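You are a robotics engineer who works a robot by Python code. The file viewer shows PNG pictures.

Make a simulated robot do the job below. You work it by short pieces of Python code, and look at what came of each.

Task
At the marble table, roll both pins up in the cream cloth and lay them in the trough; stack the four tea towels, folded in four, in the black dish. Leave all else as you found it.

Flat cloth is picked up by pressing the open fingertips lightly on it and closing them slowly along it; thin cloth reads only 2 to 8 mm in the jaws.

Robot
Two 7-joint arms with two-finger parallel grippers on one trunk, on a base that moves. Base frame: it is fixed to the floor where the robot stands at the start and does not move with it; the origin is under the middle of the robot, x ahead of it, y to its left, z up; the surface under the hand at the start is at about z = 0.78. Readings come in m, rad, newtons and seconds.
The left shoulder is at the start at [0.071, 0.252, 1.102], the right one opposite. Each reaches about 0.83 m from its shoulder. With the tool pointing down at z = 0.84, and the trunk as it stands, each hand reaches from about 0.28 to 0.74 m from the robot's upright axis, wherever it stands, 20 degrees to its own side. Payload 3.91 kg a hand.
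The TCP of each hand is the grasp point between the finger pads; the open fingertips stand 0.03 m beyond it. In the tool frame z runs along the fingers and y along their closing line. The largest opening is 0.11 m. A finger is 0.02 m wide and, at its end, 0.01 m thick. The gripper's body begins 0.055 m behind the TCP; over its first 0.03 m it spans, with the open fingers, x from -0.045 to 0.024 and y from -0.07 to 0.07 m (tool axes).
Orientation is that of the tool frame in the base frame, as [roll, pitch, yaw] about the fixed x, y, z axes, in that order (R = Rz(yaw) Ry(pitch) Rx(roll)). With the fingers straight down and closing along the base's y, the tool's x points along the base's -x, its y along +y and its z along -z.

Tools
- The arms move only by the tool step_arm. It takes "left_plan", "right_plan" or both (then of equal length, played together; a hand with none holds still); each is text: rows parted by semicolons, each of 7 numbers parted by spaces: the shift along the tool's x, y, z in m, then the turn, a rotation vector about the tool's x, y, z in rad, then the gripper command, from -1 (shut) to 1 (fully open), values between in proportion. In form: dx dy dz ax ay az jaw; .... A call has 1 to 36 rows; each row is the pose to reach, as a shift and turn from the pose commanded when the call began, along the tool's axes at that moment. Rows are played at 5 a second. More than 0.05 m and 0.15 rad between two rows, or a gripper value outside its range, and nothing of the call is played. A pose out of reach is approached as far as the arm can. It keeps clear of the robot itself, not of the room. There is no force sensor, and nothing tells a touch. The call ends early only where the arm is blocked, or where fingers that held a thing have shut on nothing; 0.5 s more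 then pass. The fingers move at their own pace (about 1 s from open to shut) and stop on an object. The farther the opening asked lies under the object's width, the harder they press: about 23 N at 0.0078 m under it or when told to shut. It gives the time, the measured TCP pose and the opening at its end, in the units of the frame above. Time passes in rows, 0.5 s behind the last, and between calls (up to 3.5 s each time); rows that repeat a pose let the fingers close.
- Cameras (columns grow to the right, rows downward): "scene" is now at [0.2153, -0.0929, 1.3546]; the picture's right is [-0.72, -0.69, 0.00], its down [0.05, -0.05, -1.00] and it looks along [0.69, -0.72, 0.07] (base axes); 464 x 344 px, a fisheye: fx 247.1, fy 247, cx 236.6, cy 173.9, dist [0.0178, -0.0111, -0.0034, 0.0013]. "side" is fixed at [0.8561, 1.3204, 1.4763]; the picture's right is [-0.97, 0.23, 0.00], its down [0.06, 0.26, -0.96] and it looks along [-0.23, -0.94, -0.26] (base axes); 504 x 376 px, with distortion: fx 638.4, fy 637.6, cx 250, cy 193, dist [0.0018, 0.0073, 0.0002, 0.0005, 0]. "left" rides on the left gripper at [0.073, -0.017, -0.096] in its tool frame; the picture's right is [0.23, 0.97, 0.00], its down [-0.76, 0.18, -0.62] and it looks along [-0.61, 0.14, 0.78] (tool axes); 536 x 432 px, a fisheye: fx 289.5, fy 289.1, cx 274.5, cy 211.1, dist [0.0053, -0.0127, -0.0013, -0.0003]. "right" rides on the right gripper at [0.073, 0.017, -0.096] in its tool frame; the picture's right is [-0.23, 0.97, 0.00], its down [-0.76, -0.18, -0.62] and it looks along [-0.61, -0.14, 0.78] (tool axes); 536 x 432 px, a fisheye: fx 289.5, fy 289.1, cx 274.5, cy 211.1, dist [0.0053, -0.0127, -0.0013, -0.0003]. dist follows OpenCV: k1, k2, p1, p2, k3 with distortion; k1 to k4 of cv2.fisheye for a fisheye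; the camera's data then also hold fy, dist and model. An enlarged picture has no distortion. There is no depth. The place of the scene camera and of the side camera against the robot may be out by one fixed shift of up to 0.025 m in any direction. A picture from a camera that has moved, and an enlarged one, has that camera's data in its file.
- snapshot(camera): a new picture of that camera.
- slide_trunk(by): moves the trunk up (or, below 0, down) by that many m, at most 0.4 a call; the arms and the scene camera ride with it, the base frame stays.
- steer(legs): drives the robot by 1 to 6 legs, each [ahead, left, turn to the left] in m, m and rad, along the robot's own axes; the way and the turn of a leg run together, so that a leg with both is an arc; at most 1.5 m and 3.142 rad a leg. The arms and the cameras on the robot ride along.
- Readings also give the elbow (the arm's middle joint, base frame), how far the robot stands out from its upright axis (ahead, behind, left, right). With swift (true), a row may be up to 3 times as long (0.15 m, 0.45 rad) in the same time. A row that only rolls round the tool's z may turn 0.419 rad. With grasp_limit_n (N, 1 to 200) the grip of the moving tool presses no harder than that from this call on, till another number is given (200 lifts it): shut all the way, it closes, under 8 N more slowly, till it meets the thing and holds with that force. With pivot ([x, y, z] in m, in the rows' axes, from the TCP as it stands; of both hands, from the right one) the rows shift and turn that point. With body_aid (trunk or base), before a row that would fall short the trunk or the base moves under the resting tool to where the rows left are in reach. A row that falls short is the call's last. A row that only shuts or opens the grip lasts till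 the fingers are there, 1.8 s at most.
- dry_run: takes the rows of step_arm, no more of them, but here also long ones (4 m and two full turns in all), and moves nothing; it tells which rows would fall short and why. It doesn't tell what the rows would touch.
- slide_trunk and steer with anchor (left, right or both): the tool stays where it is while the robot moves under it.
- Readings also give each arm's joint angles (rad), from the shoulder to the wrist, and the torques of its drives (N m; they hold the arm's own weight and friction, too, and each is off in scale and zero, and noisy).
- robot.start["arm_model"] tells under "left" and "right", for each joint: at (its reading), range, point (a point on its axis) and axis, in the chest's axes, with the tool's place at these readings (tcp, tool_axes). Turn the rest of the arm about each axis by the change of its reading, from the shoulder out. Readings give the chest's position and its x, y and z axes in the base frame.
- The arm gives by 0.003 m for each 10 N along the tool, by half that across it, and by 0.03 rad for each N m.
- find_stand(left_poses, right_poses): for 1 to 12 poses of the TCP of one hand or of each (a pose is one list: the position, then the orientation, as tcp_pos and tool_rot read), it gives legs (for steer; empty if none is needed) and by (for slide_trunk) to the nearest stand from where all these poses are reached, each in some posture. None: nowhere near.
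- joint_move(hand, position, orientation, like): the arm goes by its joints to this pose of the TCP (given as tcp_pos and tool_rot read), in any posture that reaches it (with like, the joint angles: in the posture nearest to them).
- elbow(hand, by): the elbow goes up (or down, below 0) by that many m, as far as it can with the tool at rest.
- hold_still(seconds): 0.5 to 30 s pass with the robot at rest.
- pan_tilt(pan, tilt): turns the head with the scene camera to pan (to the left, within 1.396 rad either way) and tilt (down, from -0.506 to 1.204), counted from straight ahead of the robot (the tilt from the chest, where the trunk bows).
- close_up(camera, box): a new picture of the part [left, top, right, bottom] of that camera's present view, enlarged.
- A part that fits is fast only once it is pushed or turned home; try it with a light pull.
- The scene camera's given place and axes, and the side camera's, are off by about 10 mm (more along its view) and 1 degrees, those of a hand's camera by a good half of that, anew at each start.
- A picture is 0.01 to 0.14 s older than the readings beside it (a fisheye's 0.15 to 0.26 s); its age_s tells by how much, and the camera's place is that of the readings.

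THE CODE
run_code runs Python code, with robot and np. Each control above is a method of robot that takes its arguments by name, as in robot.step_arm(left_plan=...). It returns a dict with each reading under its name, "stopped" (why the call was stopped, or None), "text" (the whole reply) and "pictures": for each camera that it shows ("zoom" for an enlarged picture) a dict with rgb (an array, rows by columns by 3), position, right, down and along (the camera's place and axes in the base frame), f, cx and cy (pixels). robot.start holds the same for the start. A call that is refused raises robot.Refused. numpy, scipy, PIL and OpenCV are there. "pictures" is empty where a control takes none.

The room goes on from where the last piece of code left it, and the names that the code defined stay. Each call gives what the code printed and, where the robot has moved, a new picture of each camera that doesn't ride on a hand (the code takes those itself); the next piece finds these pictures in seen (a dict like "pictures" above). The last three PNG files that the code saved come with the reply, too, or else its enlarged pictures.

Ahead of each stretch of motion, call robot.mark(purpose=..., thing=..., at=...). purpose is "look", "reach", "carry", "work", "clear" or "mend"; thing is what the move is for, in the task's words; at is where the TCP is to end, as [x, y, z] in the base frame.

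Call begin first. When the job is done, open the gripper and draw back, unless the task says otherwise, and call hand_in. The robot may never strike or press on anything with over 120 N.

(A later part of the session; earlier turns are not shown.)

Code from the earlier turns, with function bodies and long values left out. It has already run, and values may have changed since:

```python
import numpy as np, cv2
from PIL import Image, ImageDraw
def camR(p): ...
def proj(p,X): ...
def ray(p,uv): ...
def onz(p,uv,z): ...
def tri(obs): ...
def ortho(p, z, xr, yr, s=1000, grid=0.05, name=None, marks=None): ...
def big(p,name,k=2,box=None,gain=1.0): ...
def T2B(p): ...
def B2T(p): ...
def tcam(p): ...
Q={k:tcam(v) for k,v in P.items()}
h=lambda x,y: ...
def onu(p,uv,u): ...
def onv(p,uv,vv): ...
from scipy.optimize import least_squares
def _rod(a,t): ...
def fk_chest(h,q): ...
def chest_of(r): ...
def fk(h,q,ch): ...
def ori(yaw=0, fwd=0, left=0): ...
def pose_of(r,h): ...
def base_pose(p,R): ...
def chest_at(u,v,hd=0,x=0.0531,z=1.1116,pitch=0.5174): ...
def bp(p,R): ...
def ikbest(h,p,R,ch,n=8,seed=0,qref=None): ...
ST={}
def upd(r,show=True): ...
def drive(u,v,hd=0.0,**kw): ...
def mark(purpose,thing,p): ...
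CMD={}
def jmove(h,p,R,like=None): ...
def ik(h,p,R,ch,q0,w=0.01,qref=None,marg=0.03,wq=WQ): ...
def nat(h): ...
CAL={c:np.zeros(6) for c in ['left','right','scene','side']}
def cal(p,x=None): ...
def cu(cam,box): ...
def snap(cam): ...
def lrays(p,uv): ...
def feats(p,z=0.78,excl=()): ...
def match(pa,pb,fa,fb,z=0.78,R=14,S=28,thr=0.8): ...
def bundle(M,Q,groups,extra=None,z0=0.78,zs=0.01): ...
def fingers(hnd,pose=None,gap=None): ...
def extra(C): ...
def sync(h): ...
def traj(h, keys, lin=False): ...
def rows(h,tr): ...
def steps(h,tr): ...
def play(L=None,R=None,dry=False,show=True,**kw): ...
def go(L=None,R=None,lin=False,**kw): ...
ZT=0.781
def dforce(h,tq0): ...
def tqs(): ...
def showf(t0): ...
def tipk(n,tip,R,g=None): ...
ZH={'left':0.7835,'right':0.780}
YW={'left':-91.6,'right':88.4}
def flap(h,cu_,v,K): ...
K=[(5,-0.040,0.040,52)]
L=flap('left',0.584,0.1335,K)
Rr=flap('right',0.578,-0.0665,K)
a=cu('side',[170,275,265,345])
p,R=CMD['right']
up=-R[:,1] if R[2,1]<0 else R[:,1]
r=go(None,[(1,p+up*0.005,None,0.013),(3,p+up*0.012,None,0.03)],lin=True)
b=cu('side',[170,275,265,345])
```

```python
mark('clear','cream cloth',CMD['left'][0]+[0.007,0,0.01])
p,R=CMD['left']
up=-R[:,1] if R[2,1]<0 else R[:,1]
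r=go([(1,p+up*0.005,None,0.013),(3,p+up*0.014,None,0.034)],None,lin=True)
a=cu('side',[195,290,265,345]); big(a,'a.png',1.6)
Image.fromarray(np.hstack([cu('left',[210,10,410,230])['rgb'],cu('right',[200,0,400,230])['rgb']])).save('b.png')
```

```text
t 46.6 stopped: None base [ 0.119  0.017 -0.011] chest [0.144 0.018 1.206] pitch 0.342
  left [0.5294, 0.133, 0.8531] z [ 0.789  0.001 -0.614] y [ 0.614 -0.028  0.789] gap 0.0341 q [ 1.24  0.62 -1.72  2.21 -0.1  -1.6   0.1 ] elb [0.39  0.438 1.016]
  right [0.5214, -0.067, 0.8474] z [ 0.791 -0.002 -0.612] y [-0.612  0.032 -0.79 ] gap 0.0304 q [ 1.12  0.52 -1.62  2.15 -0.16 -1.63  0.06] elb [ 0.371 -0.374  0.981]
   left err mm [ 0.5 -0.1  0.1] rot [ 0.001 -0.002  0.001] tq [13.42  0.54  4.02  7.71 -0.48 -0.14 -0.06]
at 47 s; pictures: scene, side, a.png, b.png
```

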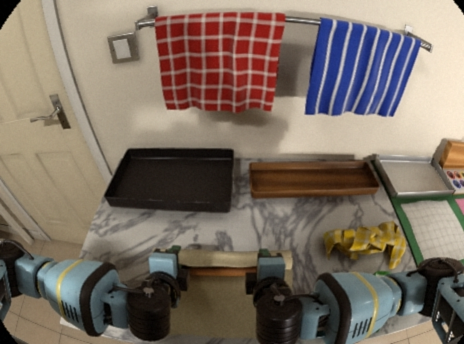

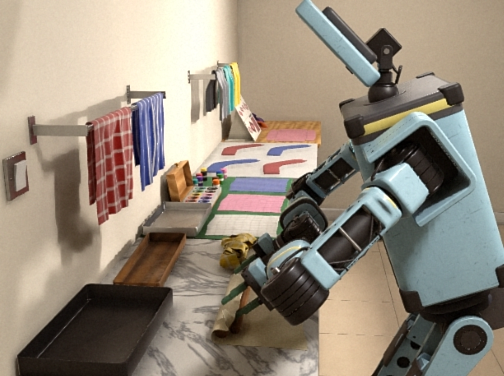

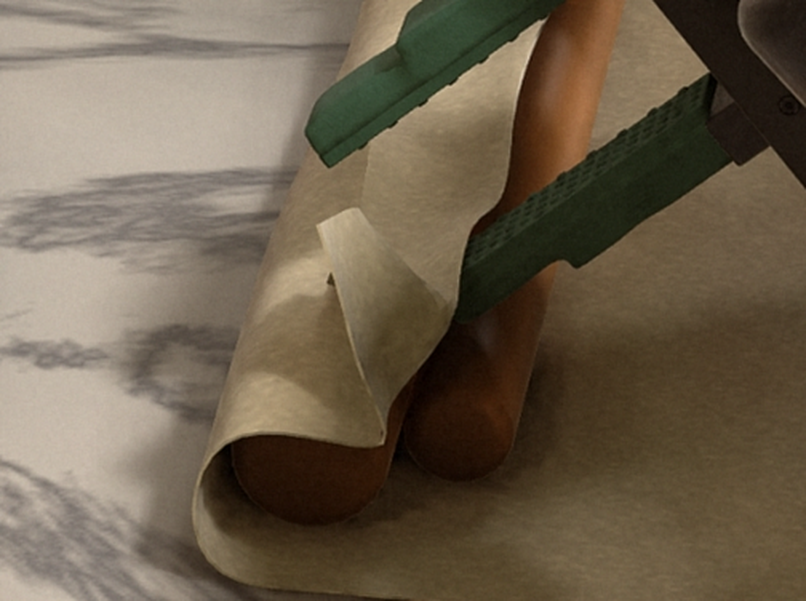

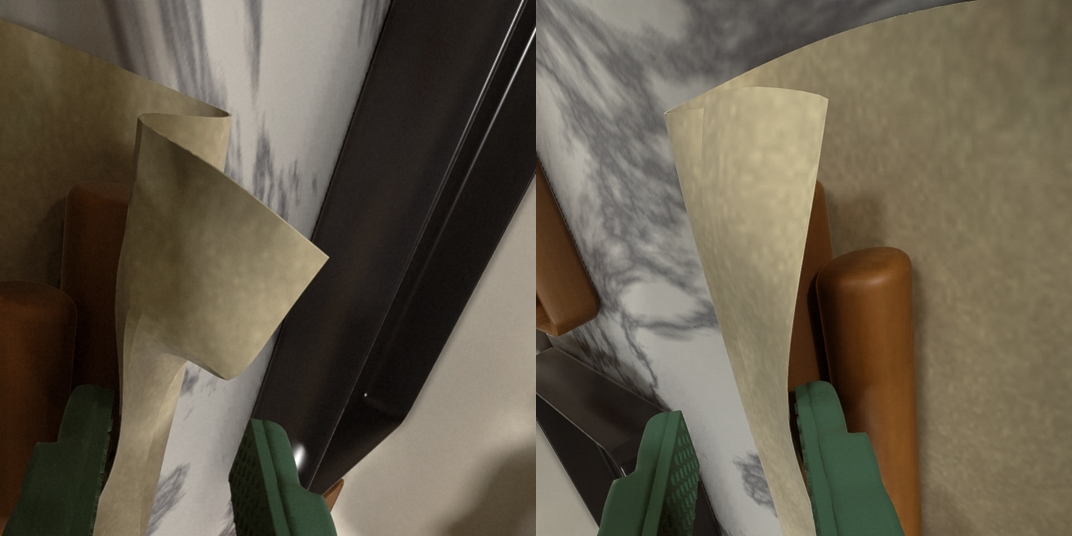

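```python
Q['sd_z1']['cam']='side'
# side camera from the cloth corners, table corners and rail points seen at the start
def o2pix(p,col,row,s=1100,xr=(0.28,1.05),yr=(-0.62,0.5)):
    return proj(p,[xr[1]-row/s,yr[1]-col/s,0.78])
sd=Q['sd_z1']; sc=cal(Q['sc_z3'])
ptsS=[(643,395),(633,749),(258,740),(1035,782)]
ptsW=[[0.6855,-0.142,0.782],[0.357,-0.127,0.782],[0.364,0.223,0.782],[0.327,-0.505,0.781]]
obs=[(sd,o2pix(sd,*a),np.array(b)) for a,b in zip(ptsS,ptsW)]
# left fingertip corners in the last side zoom
pL,RL=ST['left']; g=ST['leftgap']/2
sgn=1 if RL[2,1]>0 else -1
obs.append((a,np.array([328,167])/1.6,pL+RL@np.array([0.01,sgn*g,0.03])))
obs.append((a,np.array([465,265])/1.6,pL+RL@np.array([0.01,-sgn*g,0.03])))
def f(x):
    r=[(proj(cal(p,x),X)-uv)/p['f']*1.6/0.002 for p,uv,X in obs]
    return np.r_[np.concatenate(r),x[:3]/0.015,x[3:]/0.015]
s=least_squares(f,np.zeros(6),x_scale=0.01); print(s.x,s.fun); CAL['side']=s.x
lz=cu('left',[210,10,410,230]); 
for n,pa,pb in [('corner',(318,225),(328,257)),('crease end',(384,444),(138,118)),('kink',(358,208),(230,379))]:
    print(n,*tri([(cal(a),np.array(pa)/1.6),(cal(lz),pb)]))
print('B end',onv(cal(a),np.array([310,455])/1.6,0.183),'A end',onv(cal(a),np.array([460,425])/1.6,0.162))
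print('crease',[onv(cal(a),np.array(q)/1.6,v) for q,v in [((455,310),0.15),((470,230),0.10),((505,190),0.06)]])
ortho(cal(cu('scene',[140,225,310,300])),ZT+0.038,(0.48,0.62),(-0.17,0.24),s=2500,name='a.png',grid=0.02)
```

```text
[ 0.002  0.004  0.001  0.005 -0.019 -0.002] [ 1.677 -0.465  0.191  0.162  1.879 -0.39  -0.812  0.533  0.838 -1.171 -3.775  1.301  0.164  0.27   0.091  0.309 -1.252 -0.144]
corner [0.563 0.183 0.853] [0.0014, 0.0014]
crease end [0.548 0.198 0.811] [0.0015, 0.0015]
kink [0.558 0.152 0.842] [0.0011, 0.0011]
B end [0.565 0.183 0.798] A end [0.535 0.162 0.796]
crease [array([0.537, 0.15 , 0.817]), array([0.539, 0.1  , 0.812]), array([0.535, 0.06 , 0.803])]
at 47 s; pictures: a.png
```

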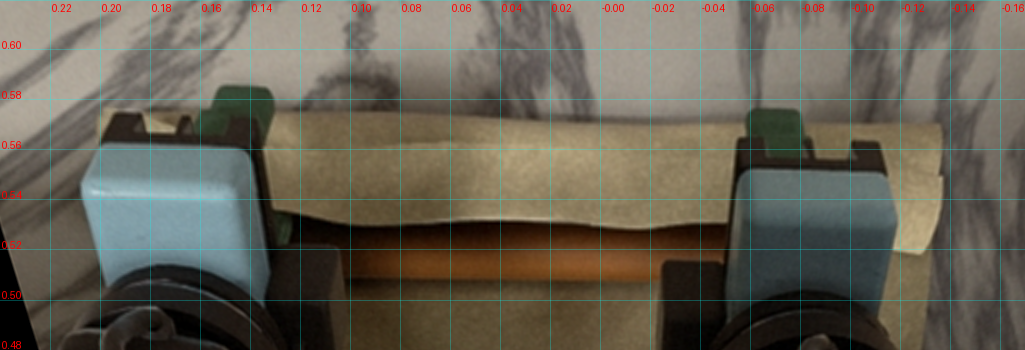

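```python
mark('reach','cream cloth',[0.40,0.14,0.84])
def back(h,v,ue):
    p,R=CMD[h]
    return [(3,p-R[:,2]*0.035+[0,0,0.012],ori(YW[h],46),0.04),(4,[0.44,v,0.875],ori(YW[h],20),0.045),(4,[ue+0.0315,v,0.84],ori(YW[h],0),0.045)]
L=back('left',0.14,0.369); Rr=back('right',-0.055,0.362)
go(L,Rr,dry=True)
r=go(L,Rr)
ia=ortho(cal(snap('left')),ZT+0.001,(0.32,0.62),(0.02,0.26),s=2200,grid=0.02,marks=fingers('left'))
ib=ortho(cal(snap('right')),ZT+0.001,(0.32,0.62),(-0.17,0.07),s=2200,grid=0.02,marks=fingers('right'))
Image.fromarray(np.hstack([np.array(ia),np.array(ib)])).save('a.png')
```

```text
11 rows {'left': (np.float64(0.018), 0.134), 'right': (np.float64(0.018), 0.134)}
every row is in reach
t 49.3 stopped: None base [ 0.119  0.017 -0.011] chest [0.144 0.018 1.205] pitch 0.344
  left [0.4006, 0.1399, 0.8405] z [ 0.001 -0.    -1.   ] y [ 1.    -0.028  0.001] gap 0.0442 q [ 1.18  0.66 -1.44  2.3   0.91 -1.69 -0.02] elb [0.379 0.447 1.011]
  right [0.3932, -0.0551, 0.8396] z [ 0.001  0.003 -1.   ] y [-1.     0.032 -0.   ] gap 0.0455 q [ 1.16  0.47 -1.46  2.22  0.89 -1.76  0.09] elb [ 0.388 -0.361  0.99 ]
   left err mm [ 0.1 -0.1  0.5] rot [-0.    -0.001 -0.   ] tq [11.75  0.81  3.85  7.39  0.2  -0.17  0.  ]
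   right err mm [-0.3 -0.1 -0.4] rot [ 0.003 -0.    -0.004] tq [10.58  0.17  6.29  4.14  0.04  0.08 -0.06]
at 49 s; pictures: scene, side, a.png
```

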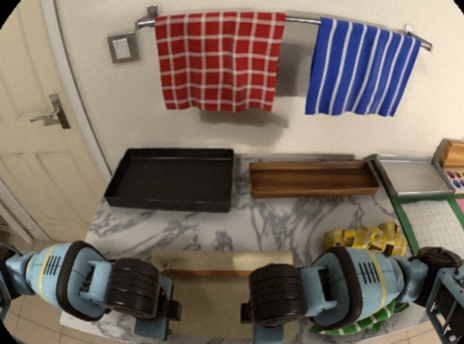

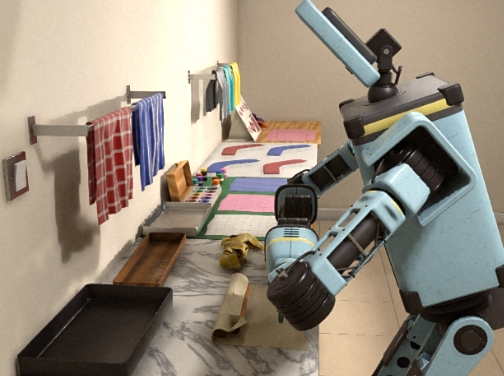

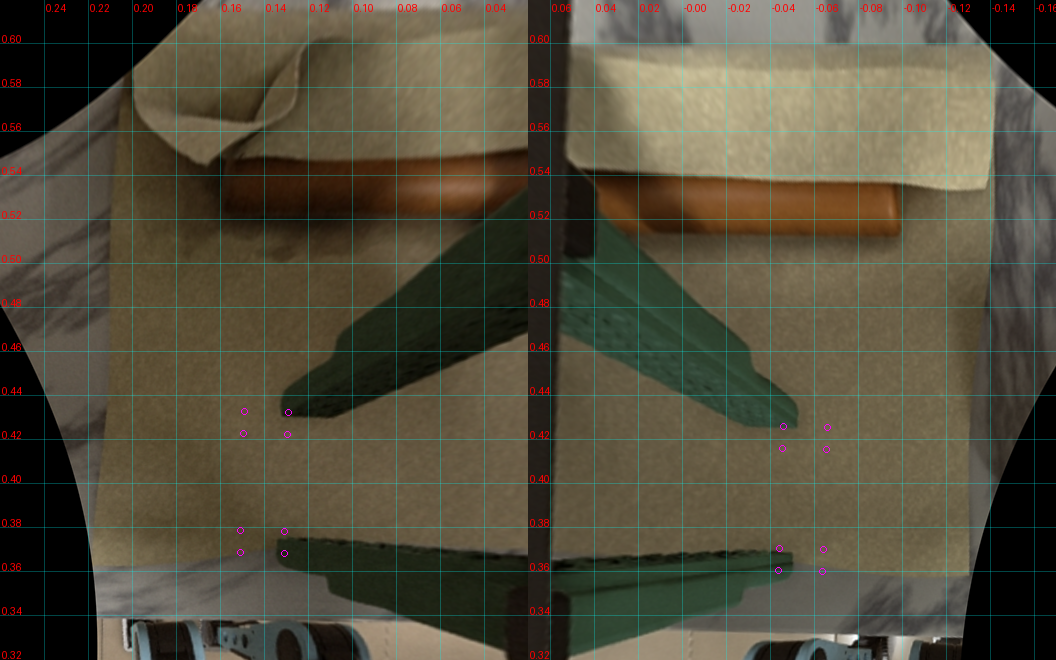

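```python
t0=tqs()
mark('reach','cream cloth',[0.3995,0.14,0.8135])
r=go([(2,[0.3995,0.14,0.817]),(2,[0.3995,0.14,0.813])],[(2,[0.3935,-0.055,0.814]),(2,[0.3935,-0.055,0.8095])])
showf(t0)
```

```text
t 50.3 stopped: None base [ 0.119  0.017 -0.011] chest [0.144 0.018 1.205] pitch 0.344
  left [0.3996, 0.1392, 0.8136] z [ 0.002 -0.    -1.   ] y [ 1.    -0.028  0.002] gap 0.0439 q [ 1.14  0.65 -1.48  2.25  0.84 -1.64 -0.05] elb [0.371 0.447 1.002]
  right [0.3937, -0.055, 0.8109] z [ 0.001  0.004 -1.   ] y [-1.    0.03 -0.  ] gap 0.0452 q [ 1.13  0.48 -1.49  2.16  0.83 -1.7   0.05] elb [ 0.378 -0.363  0.982]
   left err mm [ 0.1 -0.8  0.6] rot [-0.    -0.002 -0.   ] tq [10.56  1.68  3.11  6.61  0.06  0.   -0.06]
   right err mm [0.2 0.  1.4] rot [ 0.004 -0.001 -0.002] tq [ 8.85 -0.16  4.67  3.06 -0.06  0.23 -0.03]
force {'left': array([ 0.5, -1.3,  3.4]), 'right': array([ 0.5, -2.7,  7.2])}
at 50 s; pictures: scene, side
```

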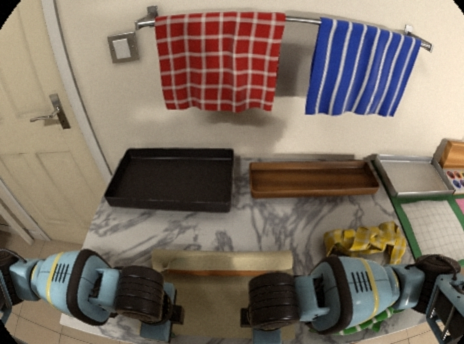

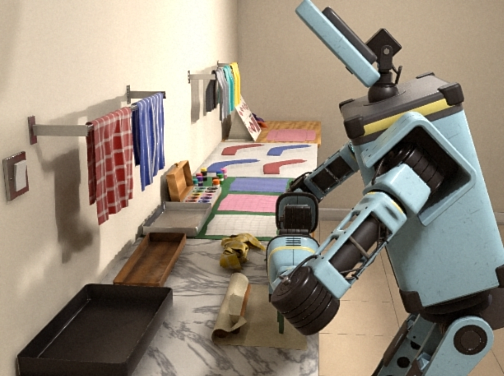

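```python
mark('work','cream cloth',[0.419,0.14,0.8122])
L=[(1,[0.3995,0.14,0.8122],None,0.044),(7,[0.4145,0.1396,0.8122],None,0.014),(1,[0.4185,0.1395,0.8122],None,0.0),(2,)]
Rr=[(1,[0.3935,-0.055,0.8095],None,0.045),(7,[0.409,-0.0554,0.8095],None,0.014),(1,[0.413,-0.0555,0.8095],None,0.0),(2,)]
r=go(L,Rr,lin=True); showf(t0)
Image.fromarray(np.hstack([cu('left',[140,0,400,260])['rgb'],cu('right',[150,0,410,260])['rgb']])).save('b.png')
```

```text
t 52.7 stopped: None base [ 0.119  0.017 -0.011] chest [0.144 0.018 1.205] pitch 0.344
  left [0.4174, 0.1385, 0.8137] z [-0.002  0.002 -1.   ] y [ 1.    -0.028 -0.002] gap 0.0 q [ 1.16  0.65 -1.46  2.2   0.88 -1.63 -0.09] elb [0.376 0.444 1.006]
  right [0.4126, -0.055, 0.811] z [-0.002  0.002 -1.   ] y [-1.     0.03   0.002] gap 0.0078 q [ 1.15  0.48 -1.47  2.11  0.86 -1.68  0.01] elb [ 0.385 -0.363  0.986]
   left err mm [-1.1 -1.   1.5] rot [ 0.002  0.002 -0.   ] tq [12.13  1.54  3.27  6.4  -0.04 -0.15  0.02]
   right err mm [-0.4  0.5  1.5] rot [ 0.002  0.002 -0.002] tq [10.65  1.32  5.05  2.89 -0.32 -0.1   0.  ]
force {'left': array([-1.6, -1. ,  2.4]), 'right': array([-1.3,  1.4,  3.8])}
at 53 s; pictures: scene, side, b.png
```

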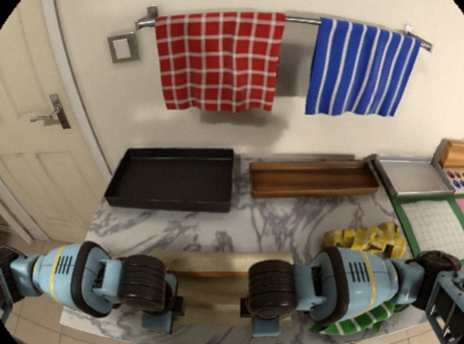

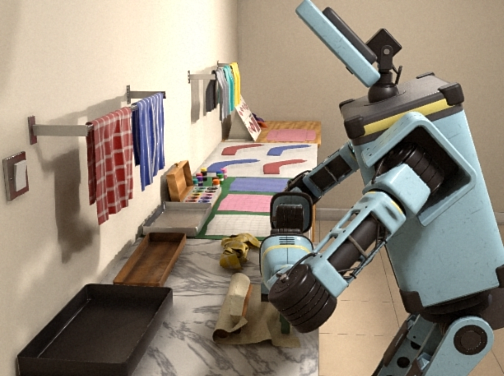

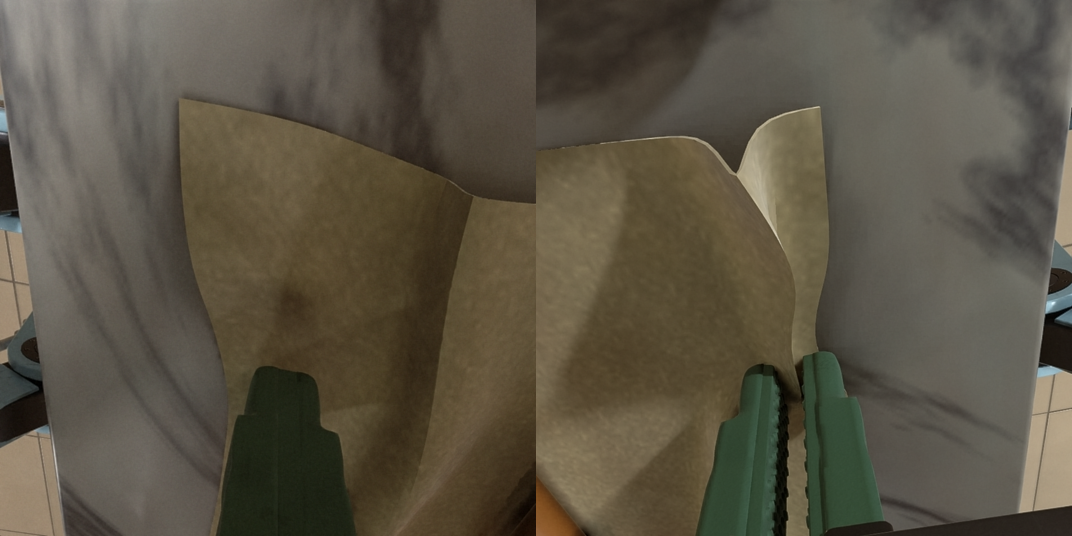

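```python
big(cu('side',[200,275,310,360]),'a.png',1.8)
Image.fromarray(np.hstack([snap('left')['rgb'],snap('right')['rgb']])).resize((1400,564),Image.LANCZOS).save('b.png')
big(cu('scene',[135,240,315,344]),'c.png',1.7)
```

```text
at 53 s; pictures: a.png, b.png, c.png
```

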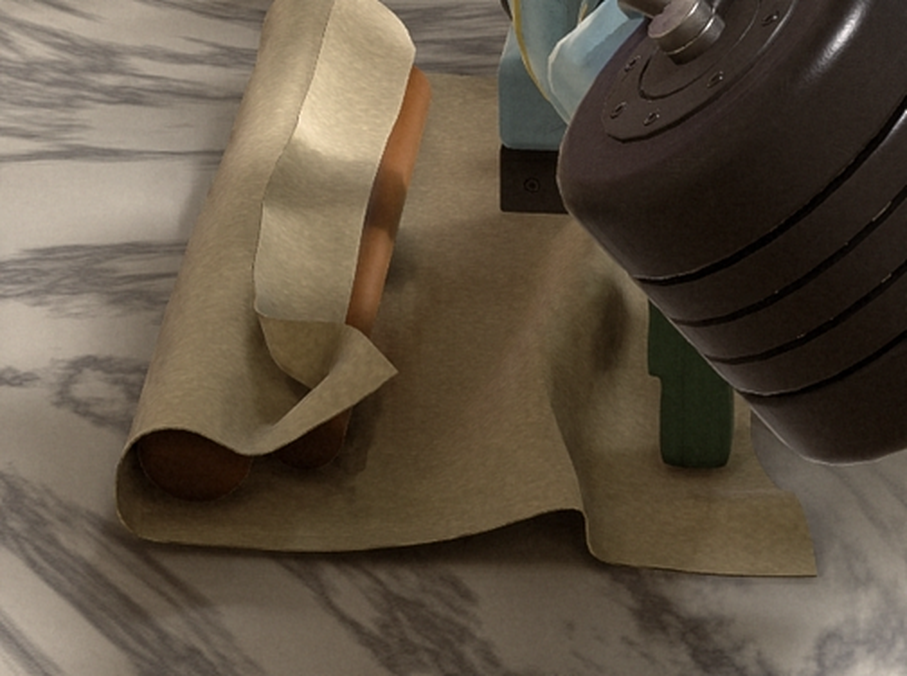

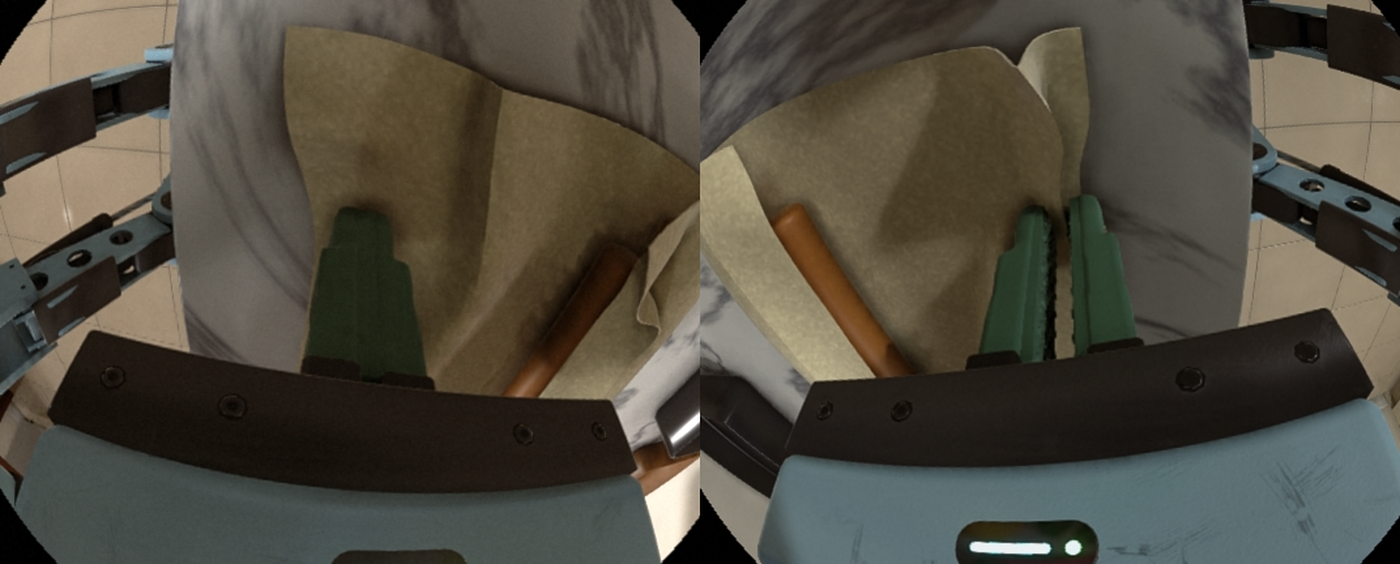

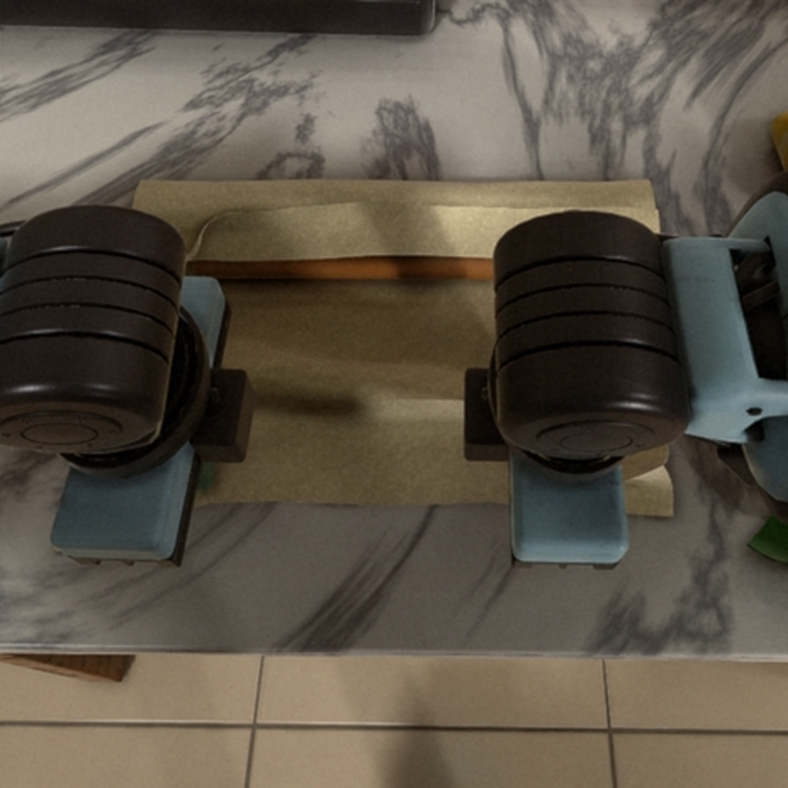

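```python
mark('mend','cream cloth',[0.402,0.14,0.811])
r=go([(4,[0.386,0.1395,0.8122],None,0.0),(1,[0.386,0.1395,0.82],None,0.0),(3,[0.402,0.14,0.824],ori(-91.6,-0.7),0.047)],None,lin=True)
ortho(cal(snap('left')),ZT+0.001,(0.32,0.56),(0.02,0.26),s=2400,grid=0.02,marks=fingers('left'),name='a.png')
```

```text
t 54.8 stopped: None base [ 0.119  0.017 -0.011] chest [0.144 0.018 1.205] pitch 0.344
  left [0.402, 0.1389, 0.8244] z [-0.007  0.002 -1.   ] y [ 1.    -0.026 -0.007] gap 0.0465 q [ 1.15  0.65 -1.45  2.26  0.88 -1.66 -0.05] elb [0.374 0.446 1.005]
  right [0.413, -0.055, 0.811] z [-0.002  0.002 -1.   ] y [-1.     0.03   0.002] gap 0.0078 q [ 1.15  0.48 -1.47  2.11  0.86 -1.68  0.01] elb [ 0.385 -0.363  0.986]
   left err mm [ 0.  -1.1  0.4] rot [ 0.002 -0.006  0.002] tq [11.81  1.91  3.77  7.4   0.13 -0.07 -0.05]
at 55 s; pictures: scene, side, a.png
```

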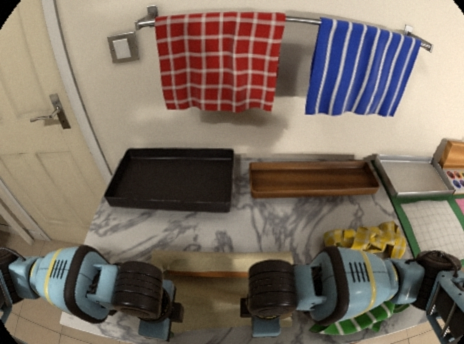

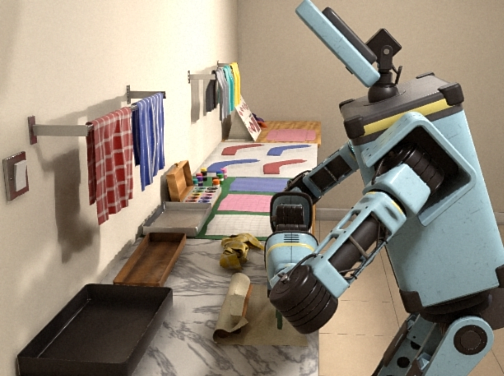

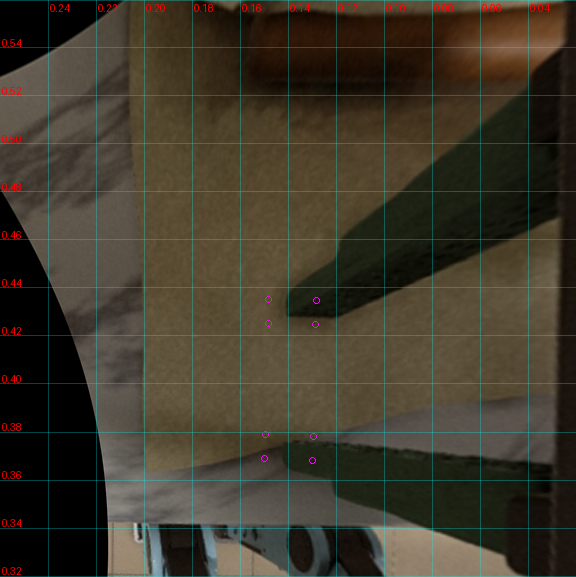

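```python
mark('mend','cream cloth',[0.428,0.14,0.8105])
r=go([(1,[0.407,0.14,0.818]),(2,[0.407,0.14,0.8105])],None,show=False); print(ST['left'][0]); showf(t0)
L=[(7,[0.4235,0.1396,0.8105],None,0.014),(1,[0.4275,0.1395,0.811],None,0.0),(2,)]
r=go(L,None,lin=True); showf(t0)
Image.fromarray(np.hstack([cu('left',[140,0,400,260])['rgb'],cu('right',[150,0,410,260])['rgb']])).save('b.png')
```

```text
[0.407 0.139 0.814]
force {'left': array([-1.7,  1.4,  9. ]), 'right': array([-0.6,  0.2,  4.3])}
t 57.8 stopped: None base [ 0.119  0.017 -0.011] chest [0.144 0.018 1.205] pitch 0.344
  left [0.427, 0.1386, 0.8136] z [-0.014 -0.005 -1.   ] y [ 0.999 -0.03  -0.014] gap 0.0 q [ 1.16  0.64 -1.44  2.17  0.9  -1.62 -0.12] elb [0.377 0.444 1.007]
  right [0.4129, -0.0551, 0.811] z [ 0.     0.002 -1.   ] y [-1.     0.032 -0.   ] gap 0.0078 q [ 1.15  0.48 -1.47  2.11  0.86 -1.68  0.01] elb [ 0.385 -0.362  0.986]
   left err mm [-0.5 -0.9  2.6] rot [-0.005  0.002 -0.002] tq [11.48  1.73  3.1   5.61  0.12 -0.13 -0.01]
force {'left': array([-2.8, -0.4,  5.7]), 'right': array([-1. ,  0.1,  4.7])}
at 58 s; pictures: scene, side, b.png
```

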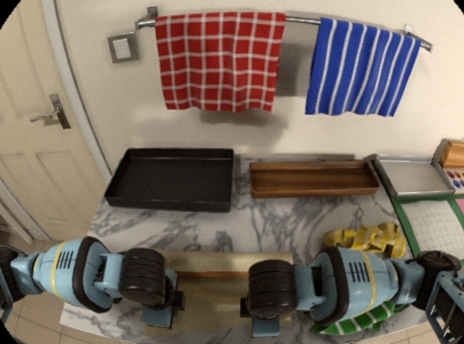

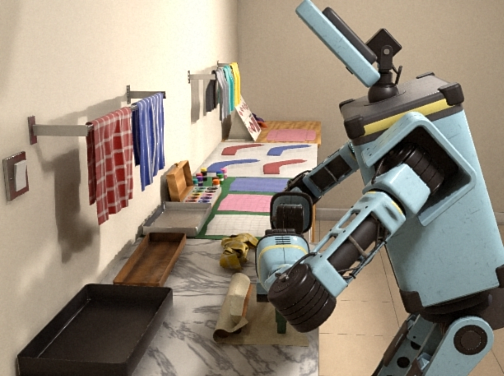

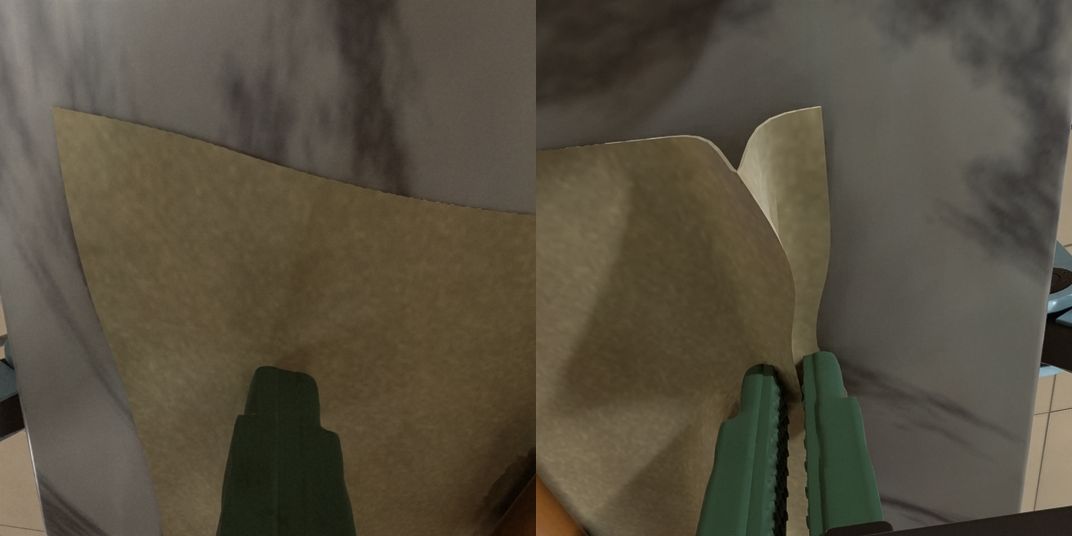

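```python
mark('mend','cream cloth',[0.43,0.14,0.809])
r=go([(1,[0.4275,0.1395,0.819],None,0.0),(3,[0.411,0.14,0.821],ori(-91.6,-0.2),0.05),(1,[0.411,0.14,0.817]),(2,[0.411,0.14,0.8085])],None,lin=True); showf(t0)
ortho(cal(snap('left')),ZT+0.001,(0.32,0.50),(0.05,0.23),s=2400,grid=0.02,marks=fingers('left'),name='a.png')
r=go([(4,[0.419,0.1398,0.8085],None,0.034)],None,lin=True); showf(t0)
Image.fromarray(cu('left',[140,0,400,260])['rgb']).save('b.png')
```

```text
t 59.5 stopped: None base [ 0.119  0.017 -0.011] chest [0.143 0.018 1.207] pitch 0.341
  left [0.411, 0.1393, 0.8135] z [ 0.002 -0.002 -1.   ] y [ 1.    -0.028  0.002] gap 0.0494 q [ 1.15  0.65 -1.47  2.22  0.86 -1.62 -0.08] elb [0.374 0.446 1.006]
  right [0.4129, -0.0551, 0.811] z [ 0.002 -0.    -1.   ] y [-1.     0.032 -0.002] gap 0.0078 q [ 1.15  0.48 -1.47  2.11  0.85 -1.68  0.01] elb [ 0.384 -0.363  0.987]
   left err mm [ 0.  -0.7  5. ] rot [-0.002 -0.005 -0.   ] tq [ 8.68  1.96  1.85  4.27 -0.01  0.13  0.01]
force {'left': array([-2. ,  0.9, 14. ]), 'right': array([-1.1, -0.7,  5.9])}
t 60.7 stopped: None base [ 0.119  0.017 -0.011] chest [0.143 0.018 1.206] pitch 0.341
  left [0.4177, 0.1388, 0.8134] z [ 0.    -0.007 -1.   ] y [ 1.    -0.031  0.   ] gap 0.0333 q [ 1.16  0.65 -1.46  2.2   0.88 -1.61 -0.1 ] elb [0.375 0.446 1.008]
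  right [0.413, -0.0552, 0.811] z [ 0.     0.002 -1.   ] y [-1.     0.032 -0.   ] gap 0.0078 q [ 1.15  0.48 -1.47  2.11  0.85 -1.68  0.01] elb [ 0.385 -0.362  0.987]
   left err mm [-1.3 -1.   4.9] rot [-0.007 -0.004 -0.003] tq [10.24  2.39  2.23  2.39 -0.14 -0.11 -0.05]
force {'left': array([-7.8,  1.6, 17.9]), 'right': array([-0.3,  0.4,  4.1])}
at 61 s; pictures: scene, side, a.png, b.png
```

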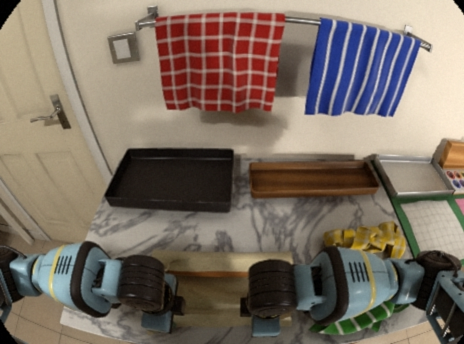

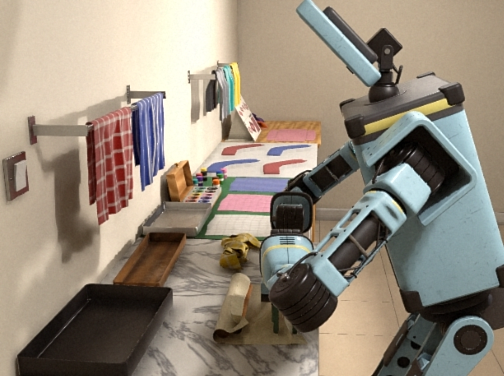

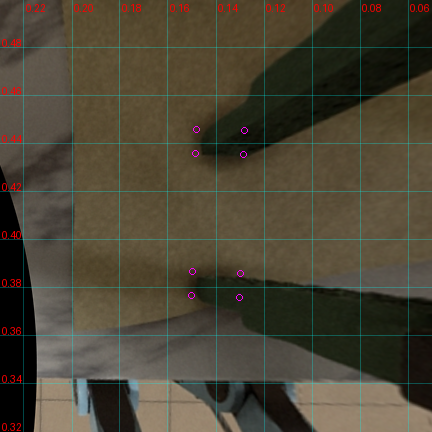

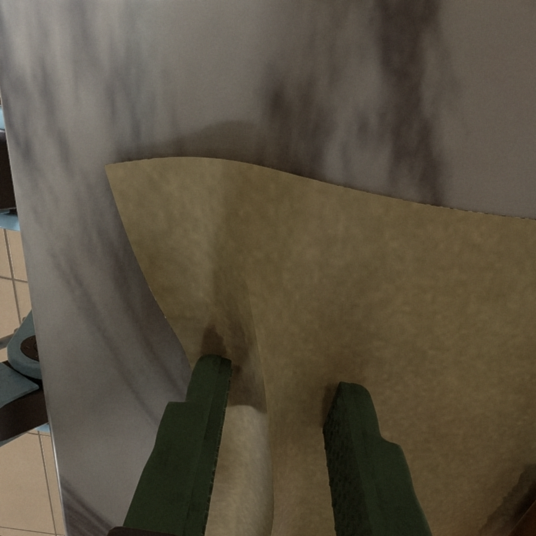

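```python
r=go([(5,[0.429,0.1395,0.8105],None,0.014),(1,[0.433,0.1394,0.811],None,0.0),(2,)],None,lin=True); showf(t0)
Image.fromarray(cu('left',[140,0,400,260])['rgb']).save('b.png')
```

```text
t 62.5 stopped: None base [ 0.119  0.017 -0.011] chest [0.144 0.018 1.206] pitch 0.342
  left [0.433, 0.1387, 0.8135] z [-0.004 -0.002 -1.   ] y [ 1.    -0.031 -0.004] gap 0.0021 q [ 1.18  0.64 -1.45  2.15  0.9  -1.61 -0.13] elb [0.381 0.443 1.01 ]
  right [0.4131, -0.0551, 0.811] z [ 0.     0.002 -1.   ] y [-1.     0.032 -0.   ] gap 0.0078 q [ 1.15  0.48 -1.47  2.11  0.85 -1.68  0.01] elb [ 0.385 -0.362  0.987]
   left err mm [-0.  -0.7  2.5] rot [-0.002  0.    -0.003] tq [12.3   2.38  3.61  5.7   0.03 -0.14 -0.06]
force {'left': array([-3.2, -2.2,  3.2]), 'right': array([-1. ,  0.2,  4.2])}
at 63 s; pictures: scene, side, b.png
```

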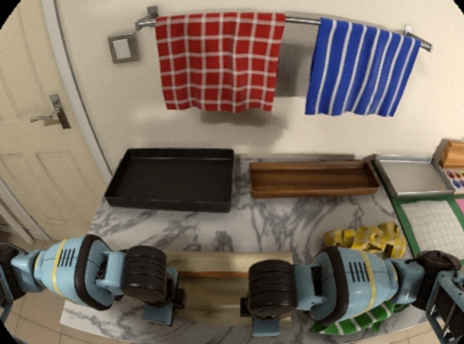

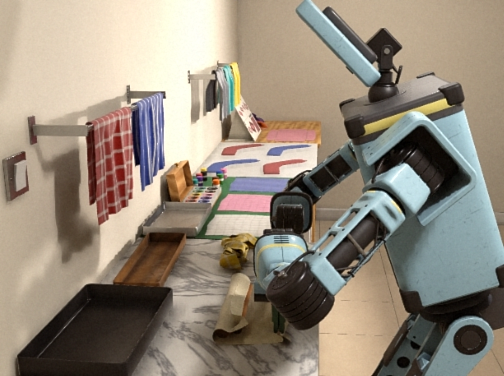

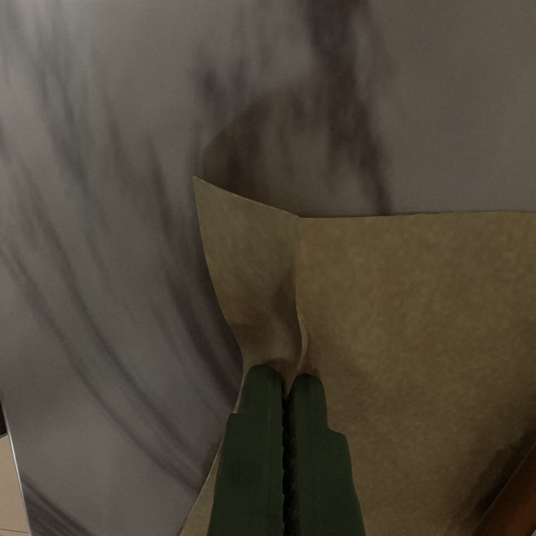

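```python
def flap2(h,ua,v,Lf):
    Lf=Lf-0.002
    K=[(4,-0.77*(Lf-0.003),0.64*(Lf-0.003),8),(5,-0.014,Lf-0.008,0),(4,-0.01+0.707*(Lf-0.033),0.024+0.707*(Lf-0.033),-20),(4,Lf-0.048,0.050,-36)]
    return [tipk(n,[ua+du,v-0.028*(du+Lf),ZH[h]+dz],ori(YW[h],th)) for n,du,dz,th in K]
ZH['left']=0.7825
L=flap2('left',0.534,0.1394,0.101); Rr=flap2('right',0.526,-0.0555,0.113)
go(L,Rr,dry=True)
mark('work','cream cloth',L[-1][1])
r=go(L,Rr)
big(cu('side',[180,265,275,350]),'a.png',1.6)
big(cu('scene',[135,215,315,310]),'c.png',1.7)
```

```text
17 rows {'left': (np.float64(0.02), 0.102), 'right': (np.float64(0.022), 0.102)}
every row is in reach
t 66.5 stopped: None base [ 0.119  0.017 -0.011] chest [0.144 0.018 1.206] pitch 0.343
  left [0.6029, 0.1345, 0.8579] z [-0.583  0.001 -0.812] y [ 0.812 -0.028 -0.583] gap 0.0021 q [ 1.51  0.24 -1.41  0.97  1.64 -1.86 -0.83] elb [0.473 0.316 1.074]
  right [0.6063, -0.0609, 0.8543] z [-0.583  0.001 -0.812] y [-0.812  0.03   0.583] gap 0.0021 q [ 1.5   0.08 -1.37  0.79  1.57 -1.88 -0.81] elb [ 0.469 -0.233  1.072]
   left err mm [ 0.2 -0.7  1.1] rot [ 0.    -0.006 -0.   ] tq [22.14 -0.24  4.18  4.58  0.41 -0.41  0.1 ]
   right err mm [-0.3 -0.5  0. ] rot [-0.001 -0.006 -0.002] tq [19.4  -1.67  5.61  1.87  0.38 -0.58 -0.05]
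at 66 s; pictures: scene, side, a.png, c.png
```

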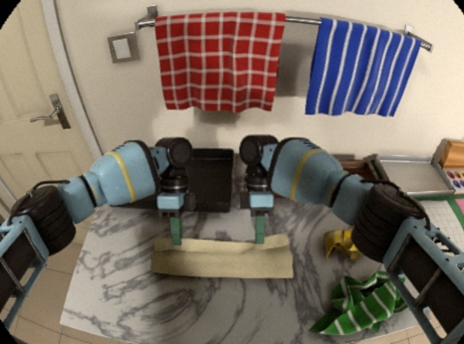

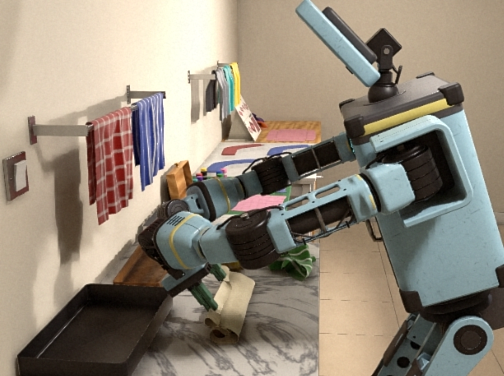

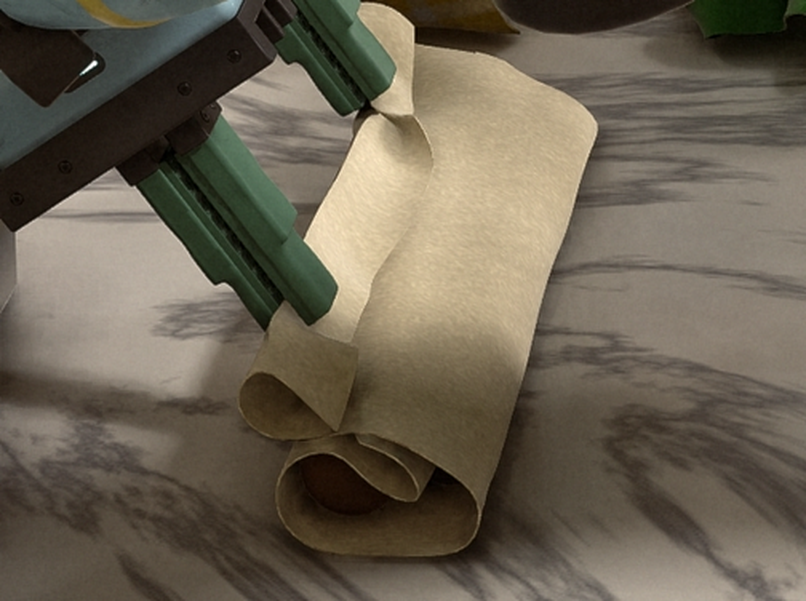

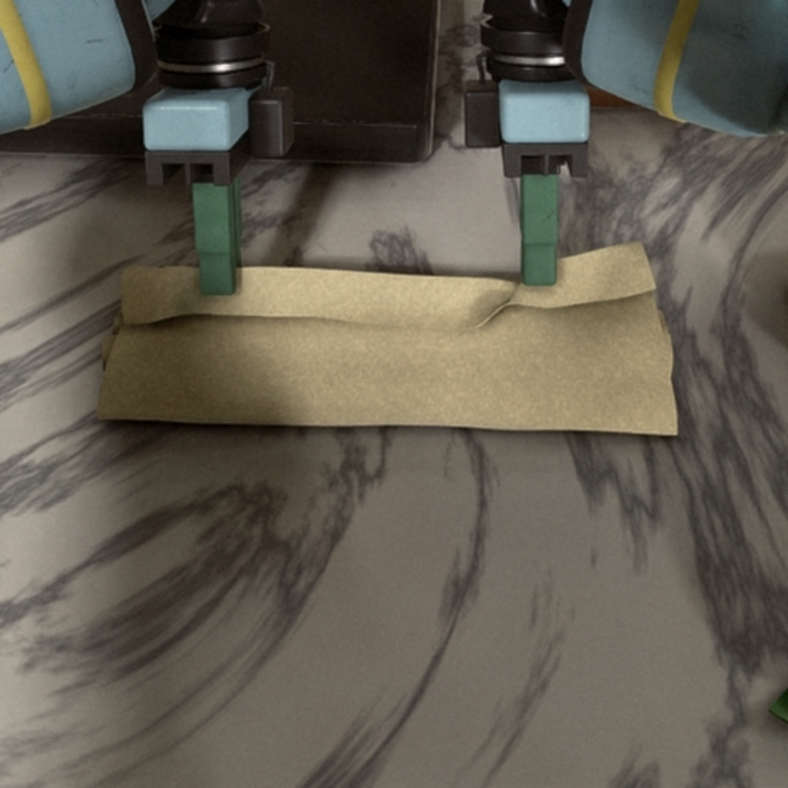

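```python
L=[tipk(4,[0.598,0.135,ZH['left']+0.032],ori(YW['left'],-36))]; Rr=[tipk(4,[0.601,-0.0605,ZH['right']+0.030],ori(YW['right'],-36))]
mark('work','cream cloth',L[-1][1])
r=go(L,Rr,show=False); print(r['stopped'],ST['leftgap'],ST['rightgap'])
a=cu('side',[180,275,265,350])
def rel(h,g=0.05):
    p,R=CMD[h]; up=-R[:,1] if R[2,1]<0 else R[:,1]
    return [(1,p+up*0.004-R[:,2]*0.002,None,0.013),(4,p+up*0.016-R[:,2]*0.030,None,g)]
mark('clear','cream cloth',rel('right')[-1][1])
r=go(rel('left'),rel('right'),lin=True)
b=cu('side',[180,275,265,350])
Image.fromarray(np.hstack([a['rgb'],b['rgb']])).save('a.png')
big(cu('scene',[135,215,315,310]),'c.png',1.7)
```

```text
None 0.0021 0.0021
t 69.3 stopped: None base [ 0.119  0.017 -0.011] chest [0.144 0.018 1.206] pitch 0.343
  left [0.6204, 0.135, 0.8729] z [-0.587 -0.    -0.81 ] y [ 0.81  -0.029 -0.586] gap 0.0497 q [ 1.54  0.19 -1.39  0.86  1.62 -1.9  -0.89] elb [0.478 0.301 1.084]
  right [0.6236, -0.0595, 0.8673] z [-0.588  0.001 -0.809] y [-0.808  0.03   0.588] gap 0.0499 q [ 1.54  0.01 -1.35  0.64  1.55 -1.91 -0.89] elb [ 0.474 -0.211  1.085]
   left err mm [ 0.1 -0.4  0.5] rot [-0.001 -0.002 -0.001] tq [23.65 -0.6   3.92  4.31  0.48 -0.52  0.02]
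   right err mm [ 0.3  0.6 -0.6] rot [-0.001  0.    -0.002] tq [20.02 -1.74  4.81  2.02  0.31 -0.57  0.06]
at 69 s; pictures: scene, side, a.png, c.png
```

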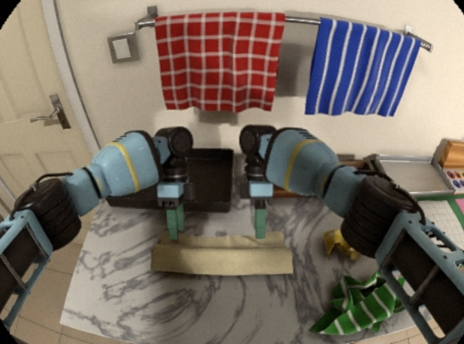

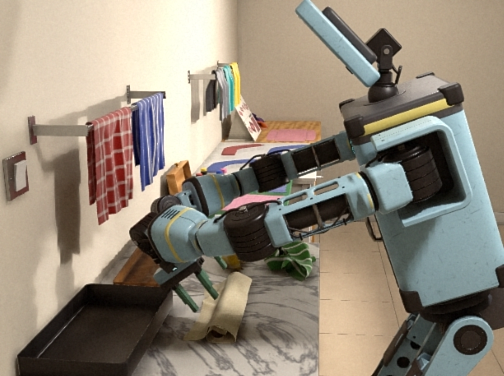

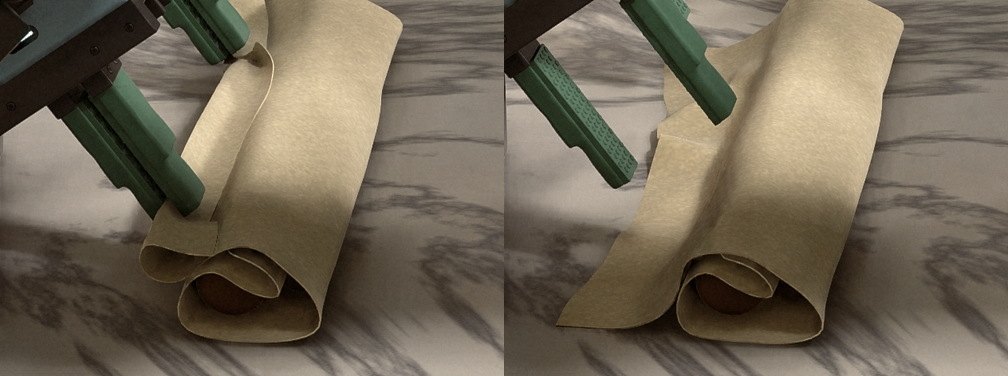

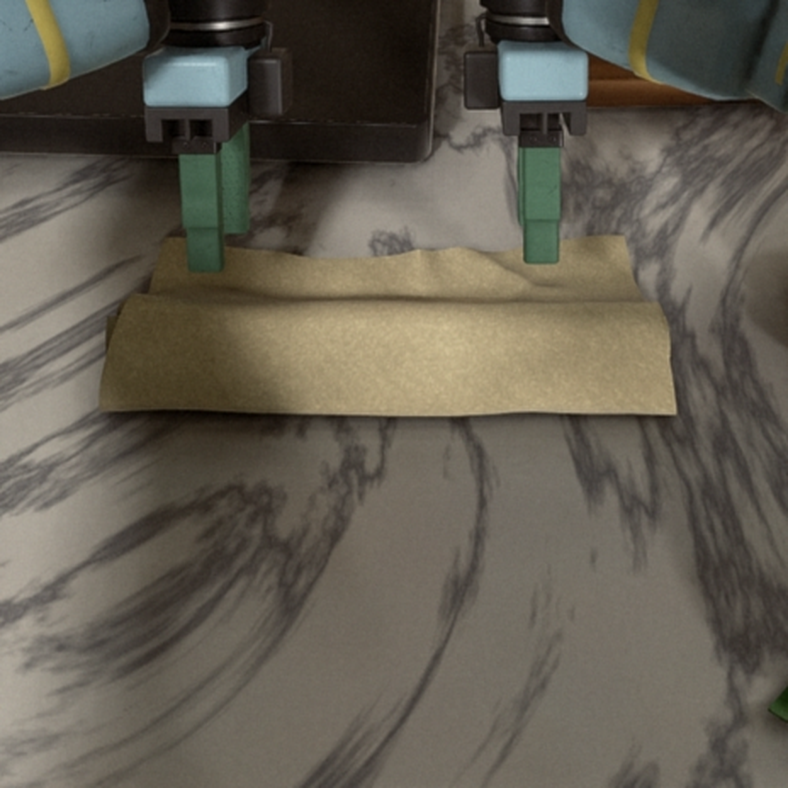

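```python
mark('reach','roll with both pins',[0.548,0.034,0.885])
L=[(3,[0.60,0.17,0.93],ori(-91.6,-20),0.05),(6,[0.52,0.33,1.0],ori(-91.6,10),0.07)]
Rr=[(3,[0.60,-0.05,0.90],ori(88.4,-20),0.07),(6,[0.542,0.034,0.885],ori(88.4,9),0.098)]
go(L,Rr,dry=True)
r=go(L,Rr)
Q['right7']=snap('right')
ia=ortho(cal(Q['right7']),ZT+0.018,(0.46,0.68),(-0.17,0.2),s=2000,grid=0.02,marks=fingers('right'),name='a.png')
Q['sc_z7']=cu('scene',[235,140,400,225])
ortho(cal(Q['sc_z7']),ZT+0.034,(0.72,0.93),(-0.5,0.0),s=2000,grid=0.02,name='b.png')
ortho(cal(Q['right2']),ZT+0.034,(0.72,0.93),(-0.5,0.0),s=2000,grid=0.02,name='c.png')
```

```text
9 rows {'left': (np.float64(0.04), 0.095), 'right': (np.float64(0.024), 0.095)}
every row is in reach
t 71.5 stopped: None base [ 0.119  0.017 -0.013] chest [0.144 0.018 1.206] pitch 0.342
  left [0.5195, 0.3298, 1.0007] z [ 0.174 -0.003 -0.985] y [ 0.984 -0.026  0.174] gap 0.0697 q [ 1.64  1.25 -1.3   2.26  1.36 -1.54 -0.58] elb [0.299 0.576 1.171]
  right [0.5416, 0.0342, 0.8846] z [ 0.16   0.005 -0.987] y [-0.987  0.026 -0.16 ] gap 0.0983 q [ 1.5   0.19 -1.5   1.74  1.   -1.61 -0.04] elb [ 0.465 -0.272  1.067]
   left err mm [-0.5 -0.2  0.7] rot [-0.003 -0.     0.001] tq [12.47  2.47  4.96  2.2  -0.02 -0.07  0.05]
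   right err mm [-0.4  0.2 -0.4] rot [ 0.005 -0.004  0.003] tq [15.69 -2.03  8.38  2.42 -0.06  0.1  -0.07]
at 71 s; pictures: scene, side, a.png, b.png, c.png
```

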